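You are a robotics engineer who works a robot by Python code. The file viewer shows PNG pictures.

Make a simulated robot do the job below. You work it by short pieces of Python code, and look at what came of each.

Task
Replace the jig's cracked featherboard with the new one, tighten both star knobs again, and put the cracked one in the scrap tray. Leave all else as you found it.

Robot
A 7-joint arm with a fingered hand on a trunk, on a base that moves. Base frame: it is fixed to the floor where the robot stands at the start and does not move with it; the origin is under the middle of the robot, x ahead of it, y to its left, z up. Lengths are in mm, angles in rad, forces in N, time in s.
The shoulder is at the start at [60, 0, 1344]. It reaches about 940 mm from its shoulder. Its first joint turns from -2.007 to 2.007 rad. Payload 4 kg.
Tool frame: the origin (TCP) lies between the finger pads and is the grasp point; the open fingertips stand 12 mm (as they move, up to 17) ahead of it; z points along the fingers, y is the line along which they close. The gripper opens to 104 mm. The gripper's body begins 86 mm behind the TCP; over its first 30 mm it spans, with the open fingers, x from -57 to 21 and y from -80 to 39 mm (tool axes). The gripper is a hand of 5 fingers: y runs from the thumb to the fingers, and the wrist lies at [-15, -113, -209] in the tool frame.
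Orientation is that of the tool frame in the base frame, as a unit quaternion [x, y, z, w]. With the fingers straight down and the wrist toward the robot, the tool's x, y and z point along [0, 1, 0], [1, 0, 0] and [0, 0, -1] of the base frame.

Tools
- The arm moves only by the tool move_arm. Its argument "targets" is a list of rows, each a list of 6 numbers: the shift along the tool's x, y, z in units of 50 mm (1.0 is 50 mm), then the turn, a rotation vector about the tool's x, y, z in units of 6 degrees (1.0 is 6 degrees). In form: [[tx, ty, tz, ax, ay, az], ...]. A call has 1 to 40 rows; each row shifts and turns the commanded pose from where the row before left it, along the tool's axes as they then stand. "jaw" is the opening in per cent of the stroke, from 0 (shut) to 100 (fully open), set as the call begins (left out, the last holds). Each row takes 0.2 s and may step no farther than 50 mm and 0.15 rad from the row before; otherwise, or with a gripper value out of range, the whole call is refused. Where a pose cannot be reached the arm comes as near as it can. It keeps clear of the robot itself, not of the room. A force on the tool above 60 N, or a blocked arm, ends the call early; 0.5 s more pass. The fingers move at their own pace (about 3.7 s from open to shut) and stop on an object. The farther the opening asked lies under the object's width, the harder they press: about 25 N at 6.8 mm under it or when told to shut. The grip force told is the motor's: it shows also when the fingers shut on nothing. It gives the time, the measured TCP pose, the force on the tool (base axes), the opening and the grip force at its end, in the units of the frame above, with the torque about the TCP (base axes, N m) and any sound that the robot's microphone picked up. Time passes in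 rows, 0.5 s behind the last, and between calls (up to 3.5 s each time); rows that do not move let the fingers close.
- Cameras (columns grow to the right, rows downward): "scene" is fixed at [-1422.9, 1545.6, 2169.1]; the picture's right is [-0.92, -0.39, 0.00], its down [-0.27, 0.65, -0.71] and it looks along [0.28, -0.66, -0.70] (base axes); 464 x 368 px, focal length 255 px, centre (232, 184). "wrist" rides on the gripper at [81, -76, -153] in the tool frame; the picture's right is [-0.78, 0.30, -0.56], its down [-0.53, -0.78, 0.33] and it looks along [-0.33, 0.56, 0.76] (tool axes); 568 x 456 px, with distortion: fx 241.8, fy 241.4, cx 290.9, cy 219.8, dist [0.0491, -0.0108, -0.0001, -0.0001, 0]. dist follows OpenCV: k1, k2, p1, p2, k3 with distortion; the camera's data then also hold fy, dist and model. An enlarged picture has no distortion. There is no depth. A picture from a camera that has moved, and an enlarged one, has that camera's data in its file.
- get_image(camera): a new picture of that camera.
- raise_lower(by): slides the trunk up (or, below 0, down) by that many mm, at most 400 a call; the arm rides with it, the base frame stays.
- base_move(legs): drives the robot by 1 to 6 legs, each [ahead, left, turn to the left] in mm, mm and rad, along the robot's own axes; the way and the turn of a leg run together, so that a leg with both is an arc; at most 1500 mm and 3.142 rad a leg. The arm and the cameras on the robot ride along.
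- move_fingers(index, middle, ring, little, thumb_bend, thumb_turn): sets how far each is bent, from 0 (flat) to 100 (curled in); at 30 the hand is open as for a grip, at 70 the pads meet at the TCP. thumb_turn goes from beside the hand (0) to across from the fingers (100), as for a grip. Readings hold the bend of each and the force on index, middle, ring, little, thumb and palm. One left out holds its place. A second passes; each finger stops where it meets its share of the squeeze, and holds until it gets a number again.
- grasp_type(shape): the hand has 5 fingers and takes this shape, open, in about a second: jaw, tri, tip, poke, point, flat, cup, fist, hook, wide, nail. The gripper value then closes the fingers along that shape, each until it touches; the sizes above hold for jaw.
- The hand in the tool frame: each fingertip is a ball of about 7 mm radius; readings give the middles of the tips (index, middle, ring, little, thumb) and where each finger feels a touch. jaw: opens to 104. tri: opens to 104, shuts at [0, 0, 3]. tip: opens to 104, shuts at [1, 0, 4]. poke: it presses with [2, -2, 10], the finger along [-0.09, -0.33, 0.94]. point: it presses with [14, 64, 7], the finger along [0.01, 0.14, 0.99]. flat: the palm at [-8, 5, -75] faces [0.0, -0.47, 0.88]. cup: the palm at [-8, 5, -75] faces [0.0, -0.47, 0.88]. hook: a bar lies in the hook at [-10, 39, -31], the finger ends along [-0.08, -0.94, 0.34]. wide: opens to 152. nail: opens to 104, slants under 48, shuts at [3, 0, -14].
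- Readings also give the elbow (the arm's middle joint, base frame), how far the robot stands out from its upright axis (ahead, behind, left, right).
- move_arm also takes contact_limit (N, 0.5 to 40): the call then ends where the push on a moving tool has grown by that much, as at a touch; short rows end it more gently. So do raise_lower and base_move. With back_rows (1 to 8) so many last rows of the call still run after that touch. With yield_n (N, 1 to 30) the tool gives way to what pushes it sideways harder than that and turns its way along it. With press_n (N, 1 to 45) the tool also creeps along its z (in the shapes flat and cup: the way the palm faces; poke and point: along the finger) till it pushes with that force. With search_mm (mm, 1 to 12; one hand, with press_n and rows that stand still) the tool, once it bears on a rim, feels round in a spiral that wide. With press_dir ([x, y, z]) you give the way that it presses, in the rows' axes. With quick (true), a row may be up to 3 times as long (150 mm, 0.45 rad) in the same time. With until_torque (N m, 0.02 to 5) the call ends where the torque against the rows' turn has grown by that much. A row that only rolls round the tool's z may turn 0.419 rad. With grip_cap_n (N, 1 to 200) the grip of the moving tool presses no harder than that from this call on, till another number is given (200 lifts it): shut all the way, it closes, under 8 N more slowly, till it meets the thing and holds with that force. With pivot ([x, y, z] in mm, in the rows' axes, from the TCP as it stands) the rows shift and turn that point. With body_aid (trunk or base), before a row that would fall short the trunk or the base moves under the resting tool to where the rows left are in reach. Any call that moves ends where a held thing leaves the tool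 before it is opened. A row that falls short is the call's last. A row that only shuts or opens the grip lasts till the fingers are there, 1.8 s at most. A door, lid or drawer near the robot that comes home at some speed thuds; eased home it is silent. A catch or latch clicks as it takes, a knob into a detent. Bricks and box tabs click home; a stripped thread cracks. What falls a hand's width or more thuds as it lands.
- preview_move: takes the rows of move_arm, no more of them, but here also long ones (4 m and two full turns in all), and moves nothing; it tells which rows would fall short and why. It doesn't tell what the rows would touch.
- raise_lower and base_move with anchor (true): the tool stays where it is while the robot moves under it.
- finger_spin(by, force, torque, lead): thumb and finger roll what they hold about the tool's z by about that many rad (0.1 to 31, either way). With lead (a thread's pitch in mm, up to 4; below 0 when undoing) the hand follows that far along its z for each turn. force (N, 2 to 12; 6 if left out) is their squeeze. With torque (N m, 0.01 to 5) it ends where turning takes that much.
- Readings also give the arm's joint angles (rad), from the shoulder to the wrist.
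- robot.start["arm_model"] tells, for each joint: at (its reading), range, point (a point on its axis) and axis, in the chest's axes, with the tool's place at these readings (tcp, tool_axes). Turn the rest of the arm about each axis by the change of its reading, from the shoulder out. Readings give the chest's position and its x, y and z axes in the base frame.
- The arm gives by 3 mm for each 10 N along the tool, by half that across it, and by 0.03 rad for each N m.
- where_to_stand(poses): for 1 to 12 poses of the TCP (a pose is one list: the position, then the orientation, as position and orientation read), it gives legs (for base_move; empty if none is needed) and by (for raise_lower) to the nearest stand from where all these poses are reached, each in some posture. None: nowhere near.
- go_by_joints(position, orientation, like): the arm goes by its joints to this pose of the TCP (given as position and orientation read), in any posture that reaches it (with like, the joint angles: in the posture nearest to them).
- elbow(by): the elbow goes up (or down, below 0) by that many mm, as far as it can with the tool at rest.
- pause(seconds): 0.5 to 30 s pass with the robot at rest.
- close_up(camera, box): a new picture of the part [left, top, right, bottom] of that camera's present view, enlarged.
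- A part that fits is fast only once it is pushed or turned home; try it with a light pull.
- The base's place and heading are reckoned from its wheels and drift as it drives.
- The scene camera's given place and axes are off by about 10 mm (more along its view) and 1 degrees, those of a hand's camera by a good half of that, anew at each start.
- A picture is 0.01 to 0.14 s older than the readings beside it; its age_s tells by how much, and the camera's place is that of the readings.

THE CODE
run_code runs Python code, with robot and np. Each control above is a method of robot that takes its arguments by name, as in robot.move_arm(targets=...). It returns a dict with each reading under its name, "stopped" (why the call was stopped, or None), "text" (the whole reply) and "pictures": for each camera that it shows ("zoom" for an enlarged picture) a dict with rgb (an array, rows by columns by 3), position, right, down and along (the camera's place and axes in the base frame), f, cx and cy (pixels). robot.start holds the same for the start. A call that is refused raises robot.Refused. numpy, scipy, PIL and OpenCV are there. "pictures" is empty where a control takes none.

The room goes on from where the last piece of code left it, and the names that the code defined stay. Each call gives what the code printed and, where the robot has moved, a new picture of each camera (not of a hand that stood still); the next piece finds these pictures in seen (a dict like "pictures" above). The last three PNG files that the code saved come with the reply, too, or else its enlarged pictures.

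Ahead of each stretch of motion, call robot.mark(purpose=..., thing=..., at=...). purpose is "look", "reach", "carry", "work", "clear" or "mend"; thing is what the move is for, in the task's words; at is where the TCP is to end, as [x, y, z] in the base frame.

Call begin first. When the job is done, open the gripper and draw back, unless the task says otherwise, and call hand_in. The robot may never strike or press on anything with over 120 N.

Request:
begin()

```text
The code runs in /workdir/runs/start0.
clock: 0.0
position: [349.4, -298.7, 1076.4]
orientation: [0.707, 0.707, 0.0, 0.0]
ft_force: [-0.4, -1.0, -0.6]
wrist_torque: [0.01, 0.01, 0.01]
width: 103.7
grip_force: 0.0
shape: jaw
bend: [30.0, 30.0, 30.0, 30.0, 30.0, 97.0]
finger forces: [0.0, 0.0, 0.0, 0.0, 0.0, 0.1]
fingertips: [[5.7, 58.7, 2.9], [-10.8, 59.3, 3.5], [-28.2, 59.5, 0.2], [-43.7, 57.2, -19.5], [0.1, -58.3, 1.7]]
joint angles: [1.541, 0.801, 0.565, 2.051, 1.077, 0.222, -2.22]
elbow: [67.0, -251.4, 1583.9]
trunk travel left (down, up): [-924.0, 66.0]
robot x, y, heading: [1.4, -2.7, -0.0]
stands out: [426.0, 276.0, 276.0, 370.0]
chest position: [1.1, -0.9, 1343.8]
chest axes: [[1.0, 0.0, -0.0005], [0.0, 1.0, 0.0008], [0.0005, -0.0008, 1.0]]
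at 0 s; pictures: scene, wrist
```

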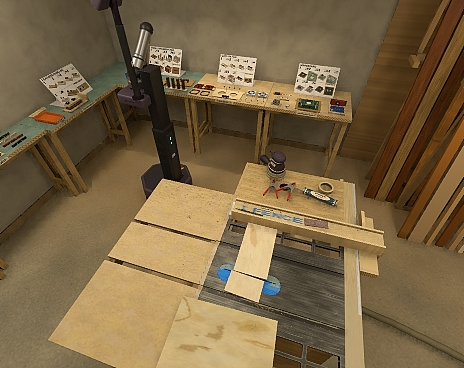

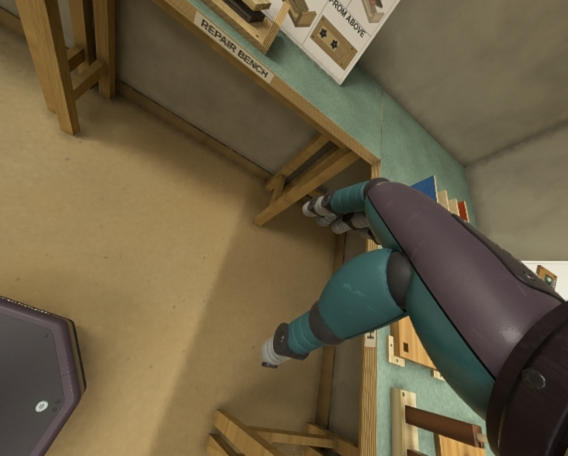

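```python
print(robot.start.keys())
print(robot.start['arm_model'])
for k,v in robot.start['pictures'].items():
    print(k,{a:b for a,b in v.items() if a!='rgb'})
r=robot.close_up(camera='scene',box=[20,55,120,135])
r=robot.close_up(camera='scene',box=[130,35,260,135])
r=robot.close_up(camera='scene',box=[0,100,80,180])
```

```text
dict_keys(['stopped', 'text', 'clock', 'position', 'orientation', 'ft_force', 'wrist_torque', 'width', 'grip_force', 'shape', 'bend', 'finger forces', 'fingertips', 'joint angles', 'elbow', 'trunk travel left (down, up)', 'robot x, y, heading', 'stands out', 'chest position', 'chest axes', 'pictures', 'arm_model'])
{'at': [1.54182, 0.80163, 0.56601, 2.05076, 1.07687, 0.22166, -2.22041], 'range': [[-1.95477, 1.95477], [-0.31416, 2.70526], [-2.56563, 2.56563], [0.03491, 2.6529], [-2.86234, 2.86234], [-2.00713, 2.00713], [-3.00197, 3.00197]], 'point': [[59.4, 1.0, -99.9], [59.3, 1.1, 0.1], [61.5, -74.3, 73.2], [66.5, -250.1, 243.8], [120.4, -269.8, 147.6], [235.0, -311.6, -56.8], [277.1, -311.7, -112.7]], 'axis': [[0.0005, -0.0008, -1.0], [0.9996, 0.029, 0.0005], [0.0205, -0.7176, 0.6961], [0.8327, 0.3976, 0.3854], [0.4813, -0.1758, -0.8587], [0.6357, -0.6045, 0.4801], [0.6022, -0.0007, -0.7983]], 'slides': [False, False, False, False, False, False, False], 'tcp': [348.5, -296.8, -266.0], 'tool_axes': [[0.0001, 1.0, -0.0008], [1.0, -0.0001, 0.0005], [0.0005, -0.0008, -1.0]]}
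scene {'position': array([-1422.9,  1545.6,  2169.1]), 'right': array([-0.9222, -0.3867,  0.    ]), 'down': array([-0.2717,  0.6479, -0.7117]), 'along': array([ 0.2752, -0.6563, -0.7025]), 'f': 254.9, 'cx': 232.0, 'cy': 184.0, 'age_s': 0.048}
wrist {'position': array([ 271.9, -217.9, 1229.2]), 'right': array([ 0.2975, -0.7765,  0.5554]), 'down': array([-0.7772, -0.5349, -0.3315]), 'along': array([ 0.5545, -0.333 , -0.7627]), 'f': 241.8, 'cx': 290.9, 'cy': 219.8, 'fy': 241.4, 'dist': array([ 0.0491, -0.0108, -0.0001, -0.0001,  0.    ]), 'model': 'radial', 'age_s': 0.051}
at 0 s; pictures: 002_zoom.png, 003_zoom.png, 004_zoom.png
```

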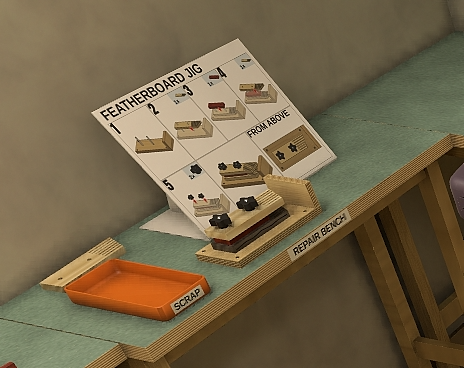

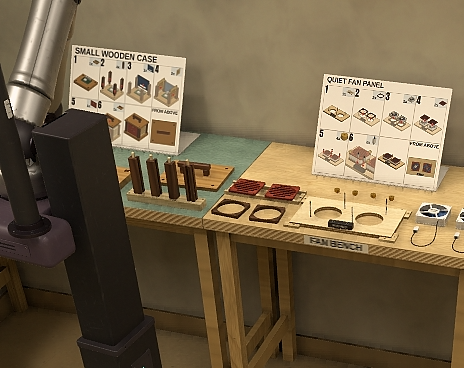

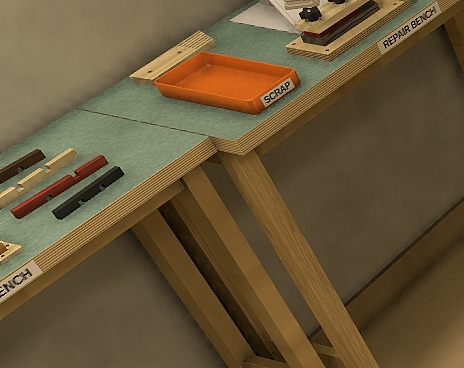

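```python
from PIL import Image
import cv2
def zoom(cam,box,name,scale=2):
    r=robot.close_up(camera=cam,box=box)
    p=r['pictures']['zoom']
    im=Image.fromarray(p['rgb']); im=im.resize((im.width*scale,im.height*scale),Image.LANCZOS); im.save(name)
    return p
z1=zoom('scene',[36,60,96,108],'a.png')
z2=zoom('scene',[58,88,94,116],'b.png')
z3=zoom('scene',[25,100,69,128],'c.png')
for z in (z1,z2,z3): print({a:b for a,b in z.items() if a!='rgb'},z['rgb'].shape)
```

```text
{'position': array([-1422.9,  1545.6,  2169.1]), 'right': array([-0.9222, -0.3867,  0.    ]), 'down': array([-0.2717,  0.6479, -0.7117]), 'along': array([ 0.2752, -0.6563, -0.7025]), 'f': 1954.4, 'cx': 1504.7, 'cy': 950.7, 'age_s': 0.048} (368, 464, 3)
{'position': array([-1422.9,  1545.6,  2169.1]), 'right': array([-0.9222, -0.3867,  0.    ]), 'down': array([-0.2717,  0.6479, -0.7117]), 'along': array([ 0.2752, -0.6563, -0.7025]), 'f': 3285.6, 'cx': 2242.7, 'cy': 1240.9, 'age_s': 0.048} (368, 464, 3)
{'position': array([-1422.9,  1545.6,  2169.1]), 'right': array([-0.9222, -0.3867,  0.    ]), 'down': array([-0.2717,  0.6479, -0.7117]), 'along': array([ 0.2752, -0.6563, -0.7025]), 'f': 2688.2, 'cx': 2182.9, 'cy': 922.2, 'age_s': 0.048} (368, 464, 3)
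at 0 s; pictures: a.png, b.png, c.png
```

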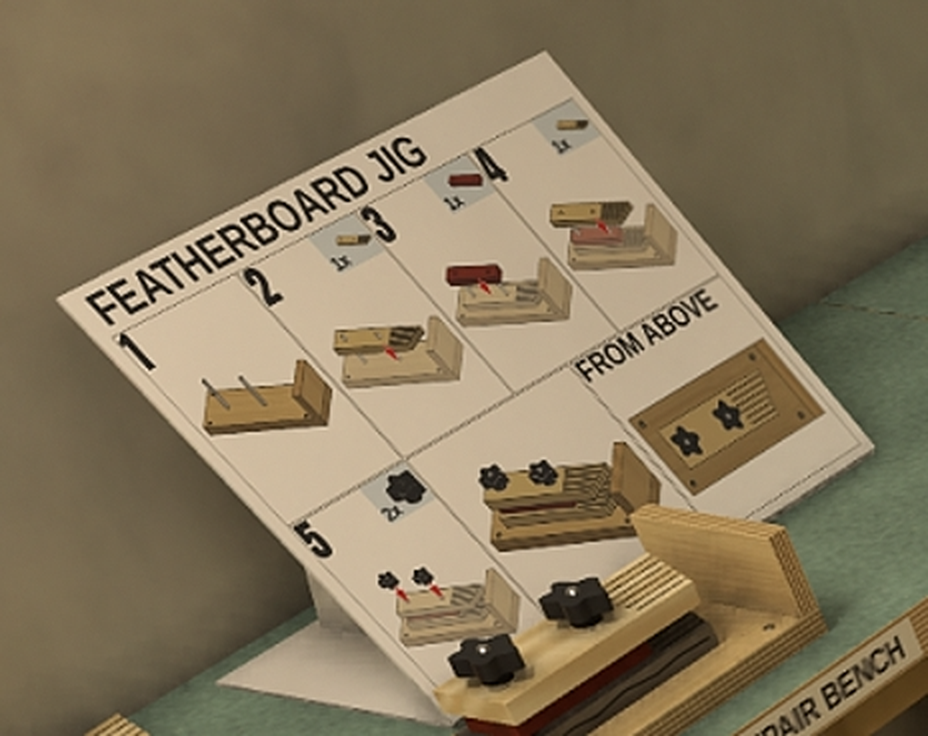

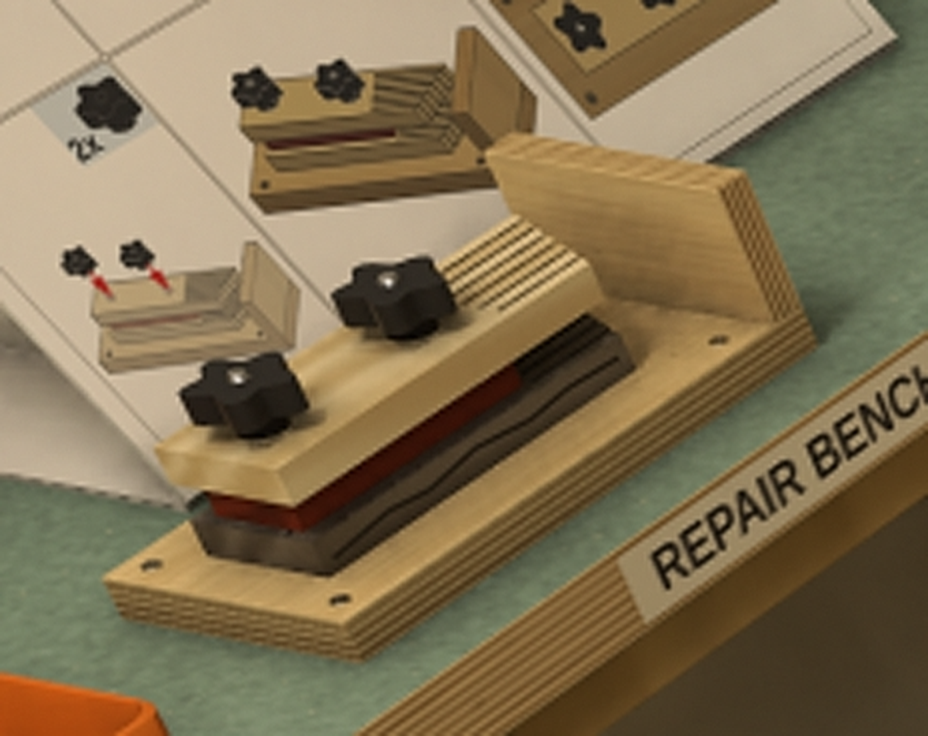

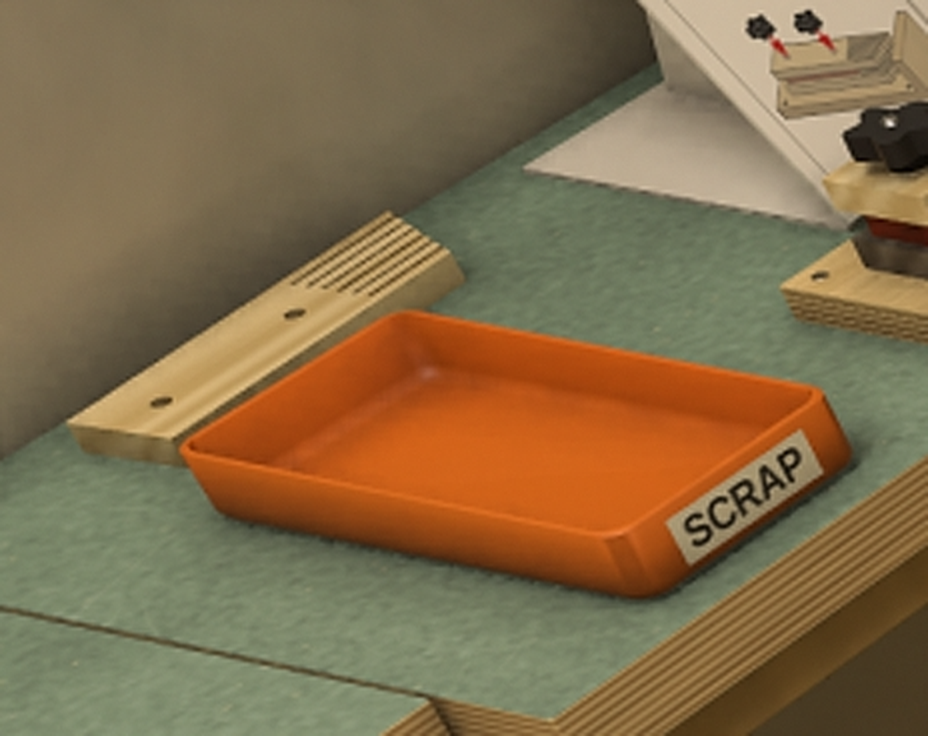

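```python
w1=zoom('wrist',[170,0,400,130],'a.png')
z4=zoom('scene',[0,55,150,175],'b.png')
w0=robot.get_image(camera='wrist')['pictures']['wrist']
Image.fromarray(w0['rgb']).resize((1136,912),Image.LANCZOS).save('c.png')
for z in (w1,z4): print({a:b for a,b in z.items() if a!='rgb'},z['rgb'].shape)
```

```text
{'position': array([ 271.9, -217.9, 1229.2]), 'right': array([ 0.2975, -0.7765,  0.5554]), 'down': array([-0.7772, -0.5349, -0.3315]), 'along': array([ 0.5545, -0.333 , -0.7627]), 'f': 606.8, 'cx': 298.2, 'cy': 575.0, 'age_s': 0.051} (453, 568, 3)
{'position': array([-1422.9,  1545.6,  2169.1]), 'right': array([-0.9222, -0.3867,  0.    ]), 'down': array([-0.2717,  0.6479, -0.7117]), 'along': array([ 0.2752, -0.6563, -0.7025]), 'f': 781.8, 'cx': 711.5, 'cy': 395.6, 'age_s': 0.048} (368, 464, 3)
at 0 s; pictures: a.png, b.png, c.png
```

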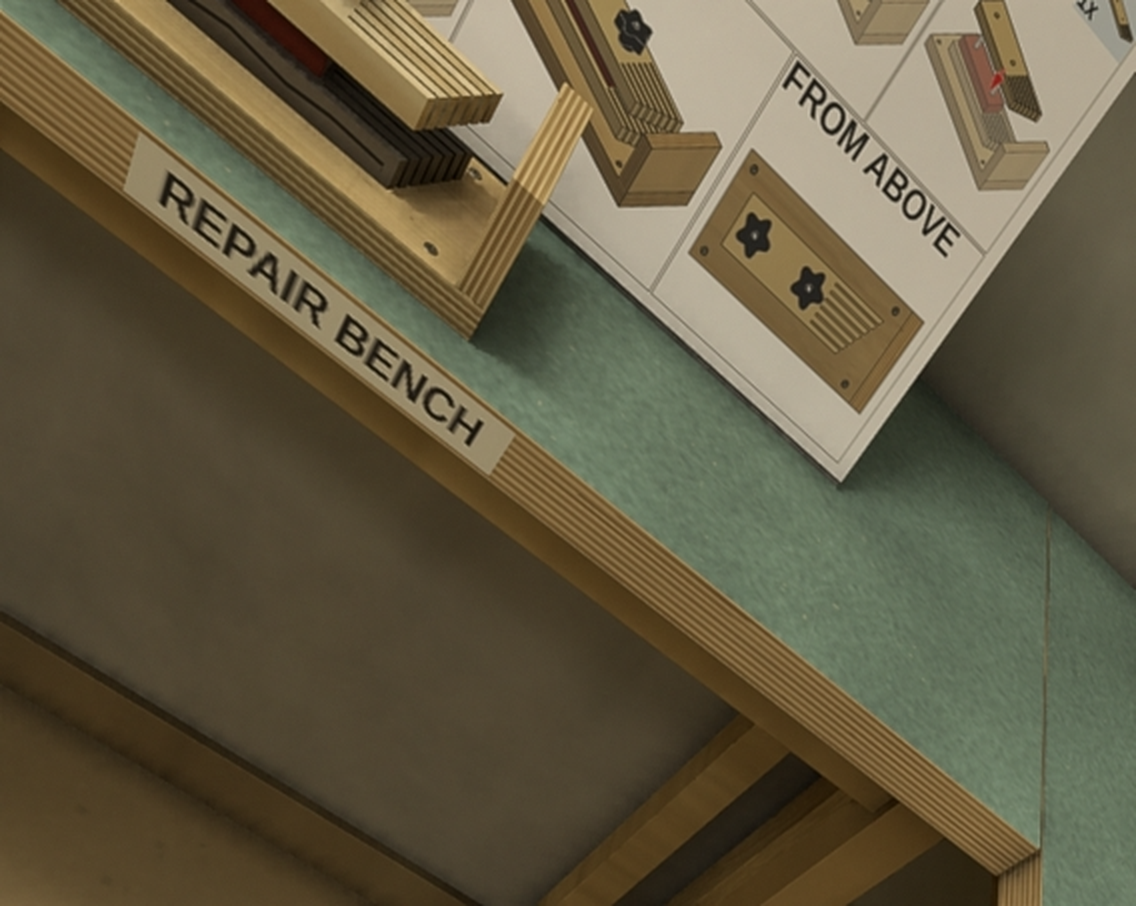

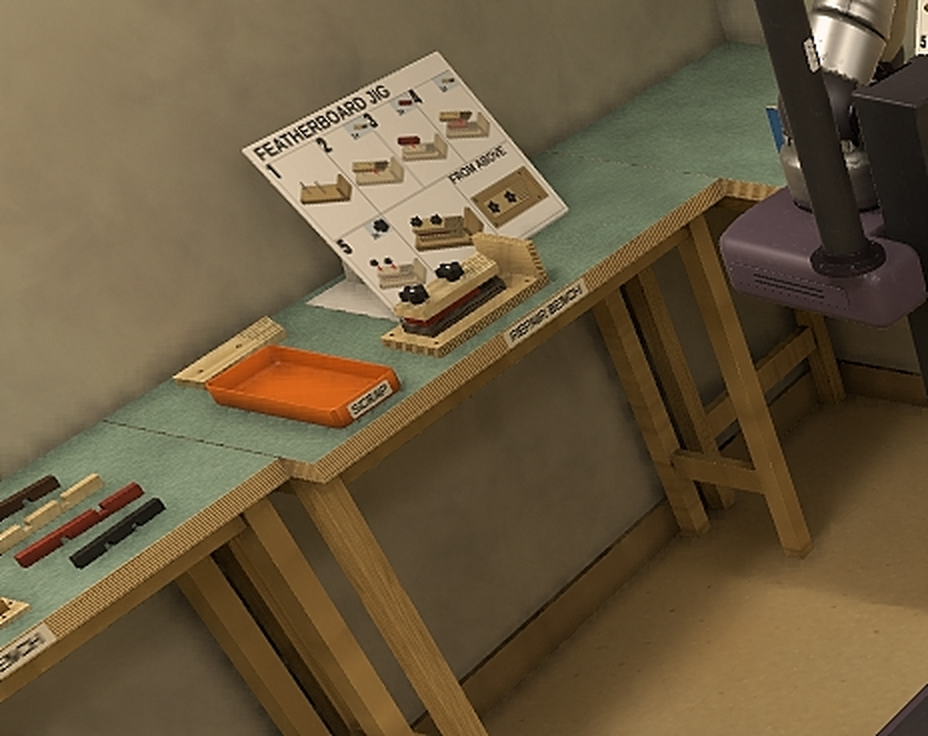

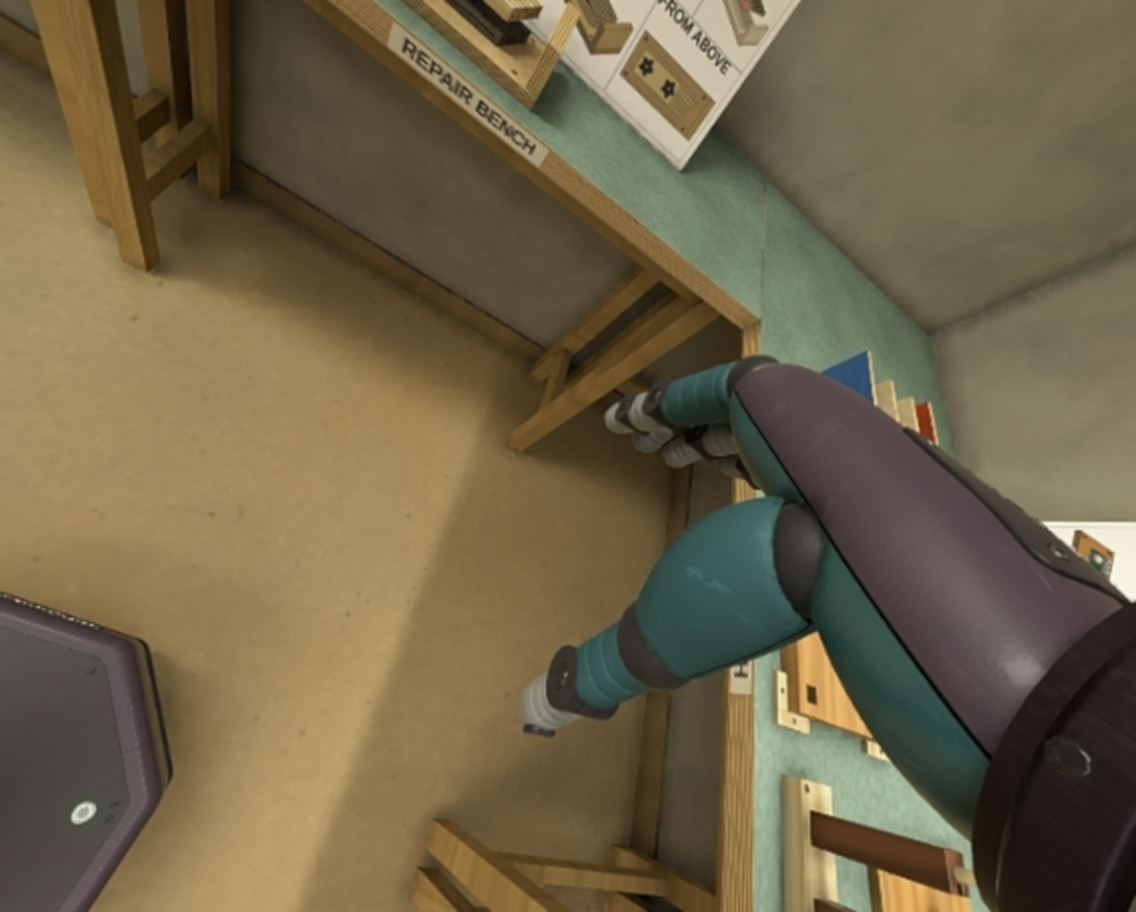

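```python
from scipy.spatial.transform import Rotation as Rot
np.set_printoptions(precision=2,suppress=True,linewidth=160)
def ray(p,u,v,s=2):
    u=u/s; v=v/s
    x=(u-p['cx'])/p['f']; y=(v-p['cy'])/p.get('fy',p['f'])
    if 'dist' in p:
        K=np.array([[p['f'],0,p['cx']],[0,p['fy'],p['cy']],[0,0,1]])
        x,y=cv2.undistortPoints(np.array([[[u,v]]],float),K,np.array(p['dist']))[0,0]
    d=x*p['right']+y*p['down']+p['along']
    return np.array(p['position'],float),d/np.linalg.norm(d)
def tri(rays):
    A=np.zeros((3,3));b=np.zeros(3)
    for o,d in rays:
        M=np.eye(3)-np.outer(d,d);A+=M;b+=M@o
    X=np.linalg.solve(A,b)
    return X,[round(float(np.linalg.norm(np.cross(X-o,d))),2) for o,d in rays]
def onz(p,u,v,z,s=2):
    o,d=ray(p,u,v,s); return o+d*(z-o[2])/d[2]
print('card BR',tri([ray(w1,840,483),ray(z1,874,448)]))
print('bench corner',tri([ray(w1,1040,850),ray(z4,722,180)]))
print('jig base corner bottom',tri([ray(w1,470,340),ray(z2,817,345)]))
print('screw',tri([ray(w1,431,248),ray(z2,718,341)]))
print('label TL',tri([ray(w1,139,130),ray(z2,617,560)]))
print('label TR',tri([ray(w1,515,437),ray(z4,581,283)]))
print('top board corner',tri([ray(w1,431,99),ray(z2,588,262)]))
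print('leg',tri([ray(w0,520,452),ray(z4,797,558)]))
```

```text
card BR (array([1007.56, -355.52,  928.57]), [28.07, 28.07])
bench corner (array([ 759.7 , -487.01,  980.51]), [20.78, 20.78])
jig base corner bottom (array([ 863.25, -158.62,  916.33]), [23.56, 23.56])
screw (array([ 874.49, -125.28,  930.05]), [24.31, 24.31])
label TL (array([827.05, -13.38, 904.32]), [22.43, 22.43])
label TR (array([ 841.3 , -197.73,  905.47]), [20.48, 20.48])
top board corner (array([893.02, -97.64, 969.23]), [25.88, 25.88])
leg (array([ 957.22, -547.91,   85.63]), [12.01, 12.01])
at 0 s; pictures: none, as the robot has not moved
```

```python
z5=zoom('scene',[100,0,220,120],'a.png')
z6=zoom('scene',[100,110,220,210],'b.png')
w2=zoom('wrist',[220,150,400,390],'c.png')
for z in (z5,z6,w2): print({a:b for a,b in z.items() if a in('f','cx','cy')},z['rgb'].shape)
```

```text
{'f': 781.8, 'cx': 452.8, 'cy': 564.3} (368, 464, 3)
{'f': 938.1, 'cx': 497.0, 'cy': 272.3} (368, 464, 3)
{'f': 463.1, 'cx': 248.1, 'cy': 133.3} (453, 568, 3)
at 0 s; pictures: a.png, b.png, c.png
```

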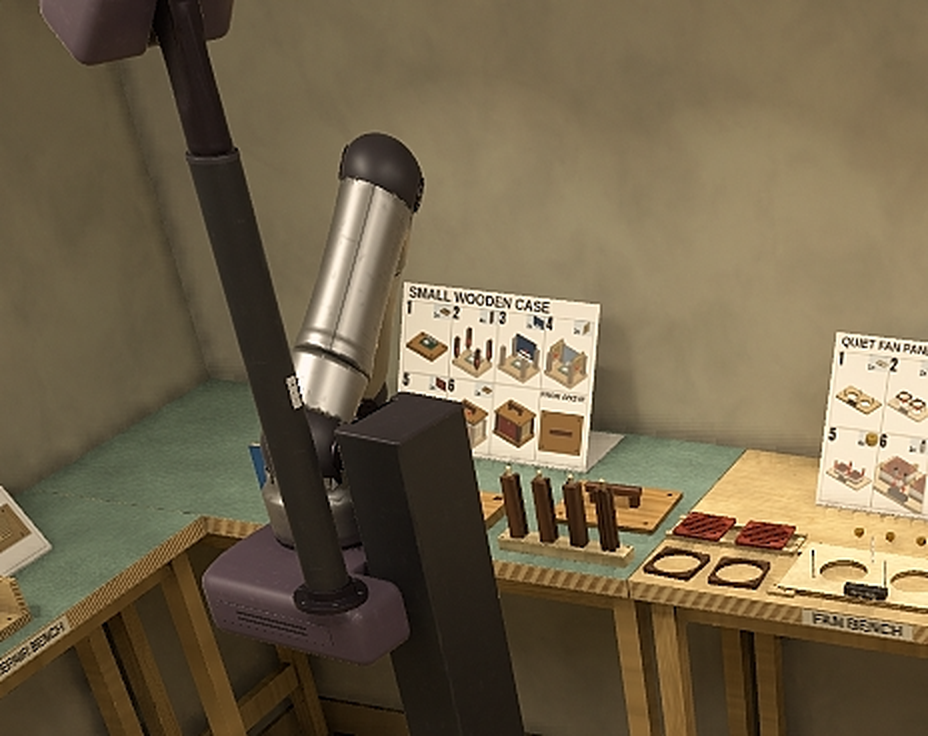

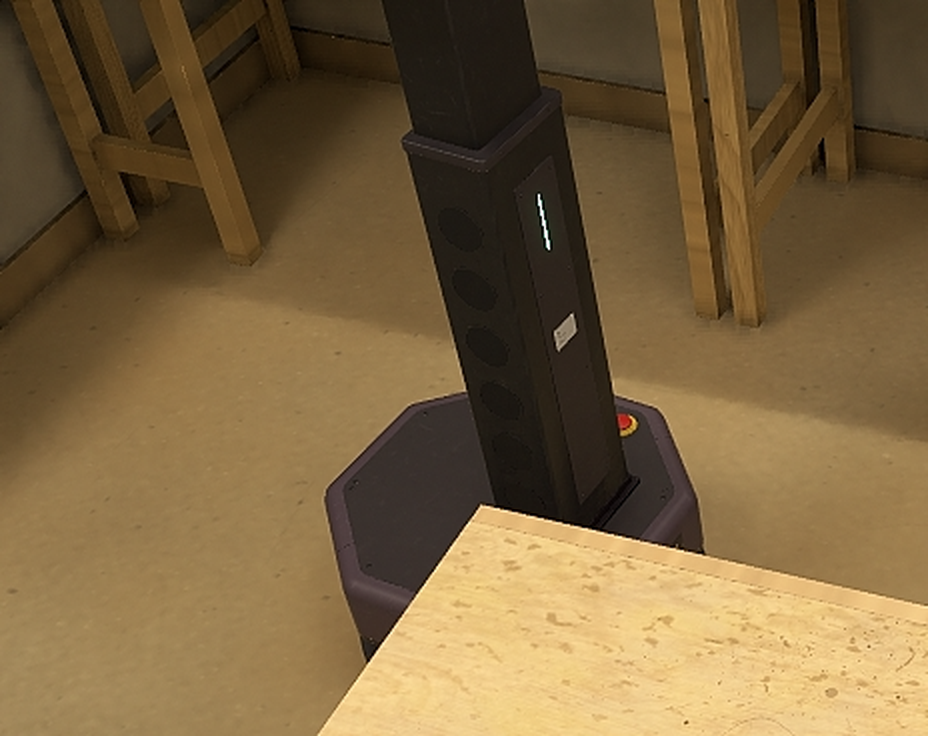

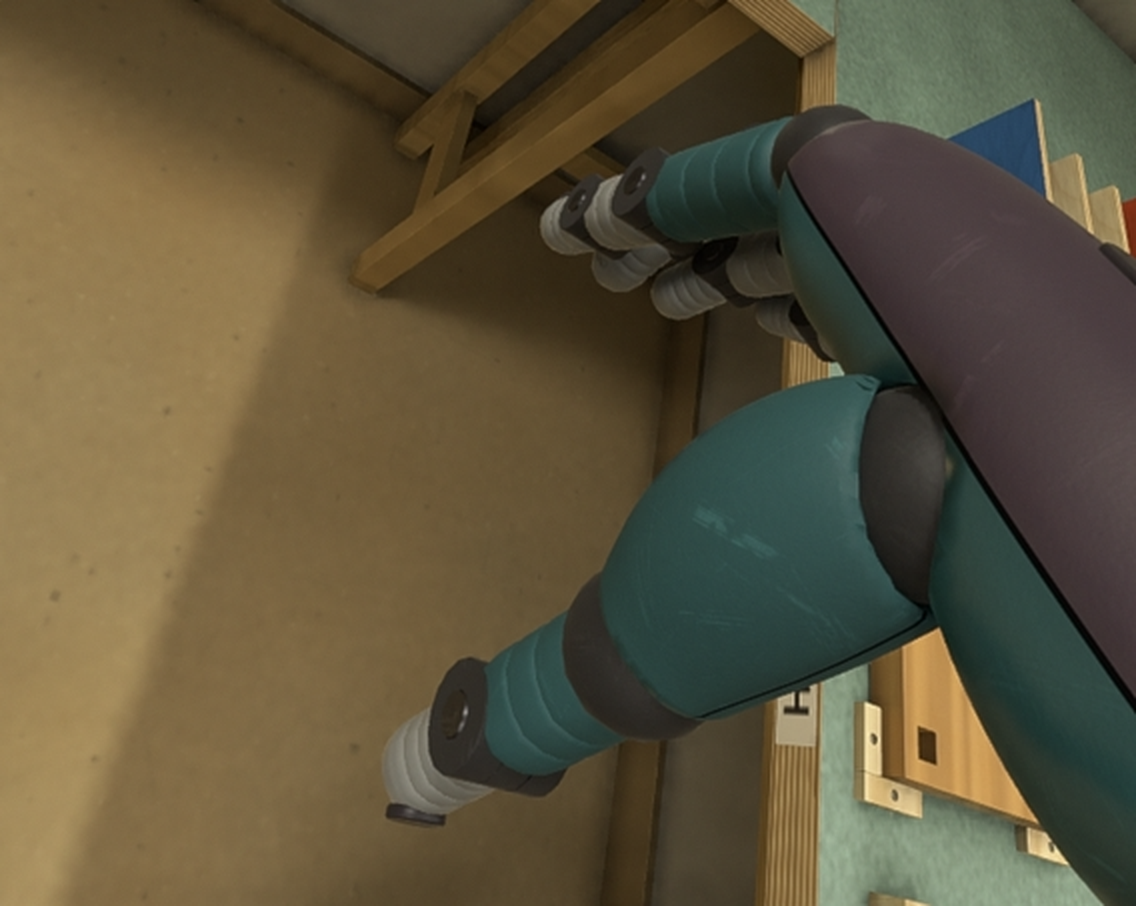

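```python
from scipy.optimize import least_squares
def Rc(p): 
    M=np.array([p['right'],p['down'],p['along']]).T
    U,_,Vt=np.linalg.svd(M); return U@Vt
def adj(p,c):
    q=dict(p); R0=Rc(p); R=R0@Rot.from_rotvec(c[:3]).as_matrix()
    q['right'],q['down'],q['along']=R[:,0],R[:,1],R[:,2]
    q['position']=np.array(p['position'])+R0@c[3:6]; return q
def proj(p,X,s=2):
    X=np.atleast_2d(X); c=(X-p['position'])@Rc(p); x=c[:,0]/c[:,2];y=c[:,1]/c[:,2]
    if 'dist' in p:
        k1,k2,p1,p2,k3=p['dist'];r2=x*x+y*y;k=1+k1*r2+k2*r2*r2
        x,y=x*k+2*p1*x*y+p2*(r2+2*x*x),y*k+p1*(r2+2*y*y)+2*p2*x*y
    return np.squeeze(np.c_[x*p['f']+p['cx'],y*p.get('fy',p['f'])+p['cy']]*s)
pts={'cardBR':([(w1,840,483)],[(z1,874,448)],'b'),
'corner':([(w1,1040,850)],[(z4,722,180)],'b'),
'jigc':([(w1,470,340)],[(z2,817,345)],'b'),
'screw':([(w1,431,248)],[(z2,718,341)],None),
'lTL':([(w1,139,130)],[(z2,617,560)],None),
'lTR':([(w1,515,437)],[(z4,581,283)],None),
'tb':([(w1,431,99)],[(z2,588,262)],None),
'leg':([(w2,351,281)],[(z6,229,263)],'f'),
'leg2':([(w2,396,148)],[(z6,107,238)],'f'),
'wallc':([(w0,930,333)],[(z5,212,379)],'b'),
'blue':([(w2,1035,98)],[],None),
}
del pts['blue']
names=list(pts)
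X0=np.array([tri([ray(*o) for o in pts[n][0]+pts[n][1]])[0] for n in names])
tips=np.array(robot.start['fingertips']);Rt=Rot.from_quat(robot.start['orientation']).as_matrix()
tipsW=tips@Rt.T+robot.start['position']
print(proj(w2,tipsW))
def res(v):
    cw,cs,zb=v[:6],v[6:12],v[12];X=v[13:].reshape(-1,3);r=[]
    for n,x in zip(names,X):
        for p,u,vv in pts[n][0]: r+=list((proj(adj(p,cw),x)-[u,vv])/(2*p['f'])/0.002)
        for p,u,vv in pts[n][1]: r+=list((proj(adj(p,cs),x)-[u,vv])/(2*p['f'])/0.001)
        if pts[n][2]=='b': r.append((x[2]-zb)/2)
        if pts[n][2]=='f': r.append(x[2]/2)
    r+=list((proj(adj(z5,cs),np.array(robot.start['elbow']))-[381,172])/8)
    r+=list(cw[:3]/0.006)+list(cw[3:]/4)+list(cs[:3]/0.012)+list(cs[3:]/10)
    return np.array(r)
s=least_squares(res,np.r_[np.zeros(12),900,X0.ravel()],x_scale='jac')
print(s.cost,np.degrees(s.x[:3]),s.x[3:6],np.degrees(s.x[6:9]),s.x[9:13])
for n,x in zip(names,s.x[13:].reshape(-1,3)):print(n,x)
cs=s.x[6:12];zb=s.x[12]
def S(p,u,v,h): return onz(adj(p,cs),u,v,zb+h)
print('jig base',S(z2,817,345,0),S(z2,362,661,0),S(z2,122,614,0))
print('knobs',S(z2,388,279,85),S(z2,238,374,85))
print('new',[S(z3,*q,18) for q in [(68,423),(166,439),(451,250),(390,211),(161,402),(294,314)]])
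print('tray',[S(z3,*q,30) for q in [(180,447),(622,542),(828,387),(405,310)]])
print('card',S(z1,217,683,0),S(z1,455,727,0),S(z1,874,448,0))
print('bench',S(z4,315,463,0),S(z4,722,180,0),S(z4,103,421,0),S(z4,541,153,0))
```

```text
[[548.44 207.17]
 [598.96 243.97]
 [659.75 276.9 ]
 [762.91 292.52]
 [392.28 740.34]]
23.735358808253594 [0.42 0.03 0.51] [-5.62  4.76  5.61] [-0.52  0.39 -1.69] [ -1.35  -3.74  -4.85 861.98]
cardBR [1081.56 -369.38  862.07]
corner [ 919.17 -584.63  862.43]
jigc [ 909.14 -153.17  860.78]
screw [ 918.76 -116.67  876.28]
lTL [861.07   2.42 854.59]
lTR [ 893.84 -196.26  845.92]
tb [933.09 -86.46 920.13]
leg [ 994.83 -525.78    0.71]
leg2 [1261.67 -494.97   -0.15]
wallc [ 1386.49 -1137.71   862.63]
jig base [ 905.63 -148.87  861.98] [870.09 110.83 861.98] [976.93 124.78 861.98]
knobs [936.91  -6.98 946.98] [926.69  71.93 946.98]
new [array([1149.21,  349.44,  879.98]), array([1099.7 ,  340.17,  879.98]), array([1132.06,  169.79,  879.98]), array([1187.74,  156.6 ,  879.98]), array([1129.26,  319.67,  879.98]), array([1144.64,  241.18,  879.98])]
tray [array([1065.18,  353.29,  891.98]), array([832.9 , 325.52, 891.98]), array([859.41, 195.5 , 891.98]), array([1080.44,  229.33,  891.98])]
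card [1203.09   80.82  861.98] [1019.41   55.01  861.98] [1082.19 -370.07  861.98]
bench [796.9  405.13 861.98] [ 924.15 -591.1   861.98] [1165.8   460.45  861.98] [1308.86 -529.59  861.98]
at 0 s; pictures: none, as the robot has not moved
```

```python
def Rdown(yaw):
    return Rot.from_euler('z',yaw).as_matrix()@np.array([[0,1,0],[1,0,0],[0,0,-1.]])
def pose(p,yaw): return list(map(float,p))+list(map(float,Rot.from_matrix(Rdown(yaw)).as_quat()))
th=0.131
P=[([937,-7,950],th),([927,72,950],th),([927,72,950],th+0.6),([937,-7,950],th-0.6),([932,32,1030],th),([932,32,885],th),([1138,275,870],th+0.06),([1138,275,980],th+0.06),([960,275,880],th+np.pi/2),([950,-280,870],th),([1020,-260,870],th)]
print(robot.where_to_stand(poses=[pose(*q) for q in P])['text'])
am=robot.start['arm_model']
ax=np.array(am['axis']);pt=np.array(am['point']);q0=np.array(am['at']);rng=np.array(am['range'])
def fk(q):
    R=np.eye(3);t=np.zeros(3);js=[]
    for i in range(7):
        js.append(R@pt[i]+t)
        Ri=Rot.from_rotvec(ax[i]/np.linalg.norm(ax[i])*(q[i]-q0[i])).as_matrix()
        t=t+R@(pt[i]-Ri@pt[i]);R=R@Ri
    return R@np.array(am['tcp'])+t,R@np.array(am['tool_axes']).T,js
def ik(p,R,qs):
    def f(q):
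        a,b,_=fk(q); return np.r_[(a-p),Rot.from_matrix(b.T@R).as_rotvec()*300,(q-qs)*0.5]
    s=least_squares(f,np.clip(qs,rng[:,0]+1e-3,rng[:,1]-1e-3),bounds=(rng[:,0],rng[:,1])); return s.x,np.linalg.norm(s.fun[:6])
for b in [(430,90,th),(470,110,th)]:
    Rb=Rot.from_euler('z',b[2]).as_matrix();c=np.array([b[0],b[1],1344]);print(b)
    for p,y in P:
        q,e=ik(Rb.T@(np.array(p)-c),Rb.T@Rdown(y),q0);print(p,round(y,2),q,round(e,1),Rb@fk(q)[2][3]+c)
```

```text
legs: [[525.0, 75.0, 0.0]]
by: 0.0
(430, 90, 0.131)
[937, -7, 950] 0.13 [ 1.3   1.48  0.89  1.9   0.6  -0.49 -1.86] 0.0 [ 625.1 -221.8 1377.6]
[927, 72, 950] 0.13 [ 1.16  1.52  0.91  1.99  0.49 -0.69 -1.67] 0.0 [ 667.67 -201.5  1361.51]
[927, 72, 950] 0.73 [ 1.04  1.32  0.7   1.84  0.9  -0.04 -2.37] 0.0 [ 696.54 -168.69 1432.23]
[937, -7, 950] -0.47 [ 1.1   1.44  0.84  1.95  0.59 -0.95 -1.16] 0.0 [ 683.84 -188.05 1390.49]
[932, 32, 1030] 0.13 [ 1.22  1.22  0.95  2.05  0.75 -0.51 -1.74] 0.0 [ 639.36 -192.83 1465.63]
[932, 32, 885] 0.13 [ 1.26  1.71  0.88  1.83  0.41 -0.6  -1.81] 0.0 [ 636.28 -215.02 1296.65]
[1138, 275, 870] 0.19 [ 0.23  1.66  0.73  0.98  1.16 -0.41 -1.85] 0.0 [ 835.65   64.49 1312.87]
[1138, 275, 980] 0.19 [ 0.28  1.4   0.74  1.19  1.35 -0.48 -1.93] 0.0 [ 829.77   47.14 1403.52]
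[960, 275, 880] 1.7 [ 0.23  1.45  0.35  1.26  0.51  0.62 -2.18] 0.0 [ 834.46   64.79 1386.74]
[950, -280, 870] 0.13 [ 1.14  1.51  0.25  1.08  0.9   0.43 -1.96] 0.0 [ 675.79 -196.13 1367.06]
[1020, -260, 870] 0.13 [ 0.97  1.57  0.19  0.9   0.87  0.46 -1.75] 0.0 [ 723.85 -160.46 1346.4 ]
(470, 110, 0.131)
[937, -7, 950] 0.13 [ 1.44  1.49  0.88  1.98  0.55 -0.48 -1.92] 0.0 [ 617.62 -218.47 1373.34]
[927, 72, 950] 0.13 [ 1.31  1.55  0.9   2.09  0.42 -0.71 -1.72] 0.0 [ 660.7  -205.29 1351.41]
[927, 72, 950] 0.73 [ 1.19  1.33  0.72  1.94  0.83 -0.07 -2.41] 0.0 [ 696.32 -177.01 1427.25]
[937, -7, 950] -0.47 [ 1.26  1.47  0.85  2.05  0.49 -0.98 -1.2 ] 0.0 [ 677.71 -196.04 1378.56]
[932, 32, 1030] 0.13 [ 1.38  1.23  0.96  2.15  0.68 -0.52 -1.78] 0.0 [ 634.37 -193.9  1460.59]
[932, 32, 885] 0.13 [ 0.37  1.29 -0.14  1.92  2.63  0.76 -3.  ] 0.0 [ 856.05   40.82 1440.47]
[1138, 275, 870] 0.19 [ 0.37  1.65  0.8   1.19  0.87 -0.5  -1.66] 0.0 [ 867.74   36.79 1314.97]
[1138, 275, 980] 0.19 [ 0.38  1.36  0.77  1.39  1.12 -0.51 -1.72] 0.0 [ 860.38   34.92 1418.1 ]
[960, 275, 880] 1.7 [ 0.31  1.41  0.38  1.43  0.53  0.53 -2.28] 0.0 [ 868.76   57.28 1399.76]
[950, -280, 870] 0.13 [ 1.23  1.49  0.26  1.13  0.89  0.45 -2.03] 0.0 [ 687.76 -191.76 1371.82]
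[1020, -260, 870] 0.13 [ 1.06  1.54  0.22  0.98  0.88  0.46 -1.86] 0.0 [ 737.34 -161.99 1355.99]
at 0 s; pictures: scene, wrist
```

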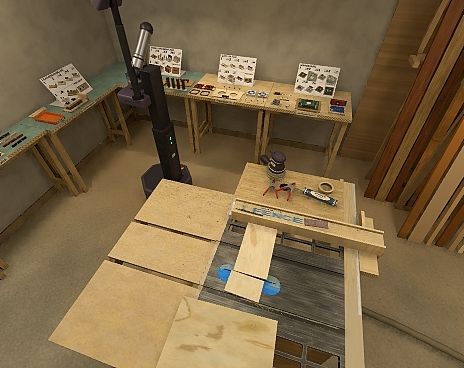

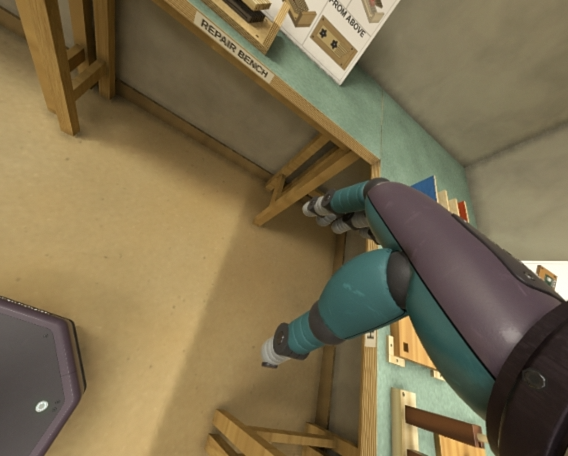

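```python
za=adj(z5,cs)
for z in (1150,1190):
    C=[onz(za,u,v,z) for u,v in [(207,575),(365,628),(405,595),(330,597)]]
    print(z,C)
    for b in [(490,80,th),(490,50,th),(480,30,th)]:
        Rb=Rot.from_euler('z',b[2]).as_matrix()
        W=np.array(C)@Rb.T+[b[0],b[1],0]
        print(b,proj(adj(z4,cs),W[0]),proj(adj(z4,cs),W[3]),proj(adj(z4,cs),W[3]+[0,0,300]))
```

```text
1150 [array([ 281.46,   19.93, 1150.  ]), array([  -6.31,   46.86, 1150.  ]), array([   3.13,  -53.29, 1150.  ]), array([  90.01,   -3.16, 1150.  ])]
(490, 80, 0.131) [397.   200.82] [522.88 213.93] [433.2  -12.81]
(490, 50, 0.131) [414.3  192.58] [539.22 205.5 ] [452.12 -19.92]
(480, 30, 0.131) [430.83 188.54] [555.3  201.37] [470.33 -23.34]
1190 [array([ 214.99,   79.51, 1190.  ]), array([ -61.55,  105.39, 1190.  ]), array([ -52.47,    9.15, 1190.  ]), array([  31.02,   57.32, 1190.  ])]
(490, 80, 0.131) [393.5  197.78] [518.98 210.82] [425.12 -25.73]
(490, 50, 0.131) [411.47 189.26] [535.97 202.11] [444.91 -33.01]
(480, 30, 0.131) [428.62 185.08] [552.66 197.83] [463.91 -36.49]
at 0 s; pictures: none, as the robot has not moved
```

```python
robot.mark(purpose='reach',thing='star knob of the jig',at=[885,-215,1076])
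r=robot.base_move(legs=[[499,5,0.131]])
print(r['text'])
```

```text
clock: 2.8
position: [879.7, -216.4, 1076.2]
orientation: [0.662, 0.75, -0.001, -0.002]
ft_force: [0.9, -0.3, -0.6]
wrist_torque: [-0.01, 0.03, -0.02]
width: 103.7
grip_force: 0.0
shape: jaw
bend: [30.0, 30.0, 30.0, 30.0, 30.0, 97.0]
finger forces: [0.0, 0.0, 0.1, 0.1, 0.1, 0.1]
fingertips: [[5.7, 58.7, 2.9], [-10.8, 59.3, 3.5], [-28.2, 59.5, 0.2], [-43.7, 57.2, -19.5], [0.1, -58.3, 1.7]]
joint angles: [1.543, 0.799, 0.564, 2.053, 1.075, 0.225, -2.218]
elbow: [592.1, -204.5, 1586.1]
trunk travel left (down, up): [-924.0, 66.0]
robot x, y, heading: [494.4, 36.2, 0.121]
stands out: [427.0, 276.0, 276.0, 371.0]
chest position: [499.0, 35.6, 1343.9]
chest axes: [[0.9923, 0.1242, -0.0026], [-0.1242, 0.9923, 0.001], [0.0027, -0.0006, 1.0]]
at 3 s; pictures: scene, wrist
```

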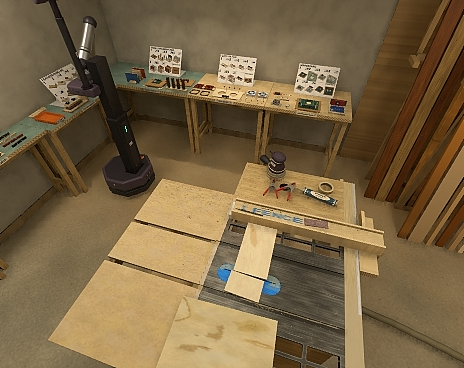

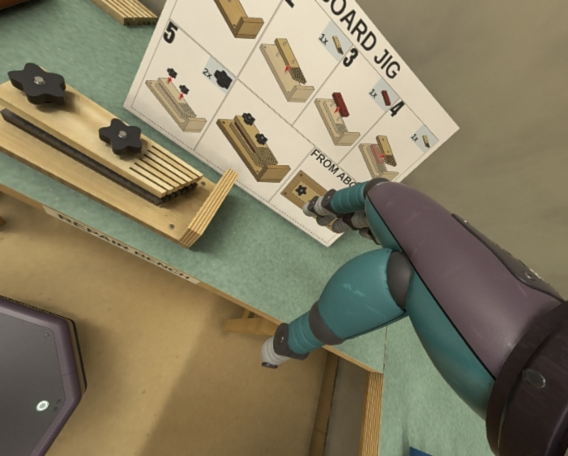

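```python
cur=r
V={}
def snap(name):
    g=robot.get_image(camera='wrist'); V[name]=g['pictures']['wrist']; return g
g=snap('A'); print(g.keys()); print(g['text'])
A1=zoom('wrist',[0,40,150,160],'a.png')
A2=zoom('wrist',[85,110,255,255],'b.png')
A3=zoom('wrist',[110,0,470,260],'c.png')
for z in (A1,A2,A3): print({a:b for a,b in z.items() if a!='rgb'},z['rgb'].shape)
```

```text
dict_keys(['stopped', 'text', 'taken', 'pictures'])
taken
{'position': array([ 792.3, -145.8, 1228.6]), 'right': array([ 0.39, -0.73,  0.55]), 'down': array([-0.71, -0.63, -0.33]), 'along': array([ 0.59, -0.26, -0.76]), 'f': 936.3, 'cx': 1085.5, 'cy': 674.2, 'age_s': 0.025} (453, 568, 3)
{'position': array([ 792.3, -145.8, 1228.6]), 'right': array([ 0.39, -0.73,  0.55]), 'down': array([-0.71, -0.63, -0.33]), 'along': array([ 0.59, -0.26, -0.76]), 'f': 761.1, 'cx': 654.5, 'cy': 342.3, 'age_s': 0.025} (453, 568, 3)
{'position': array([ 792.3, -145.8, 1228.6]), 'right': array([ 0.39, -0.73,  0.55]), 'down': array([-0.71, -0.63, -0.33]), 'along': array([ 0.59, -0.26, -0.76]), 'f': 390.7, 'cx': 285.2, 'cy': 366.3, 'age_s': 0.025} (453, 568, 3)
at 3 s; pictures: a.png, b.png, c.png
```

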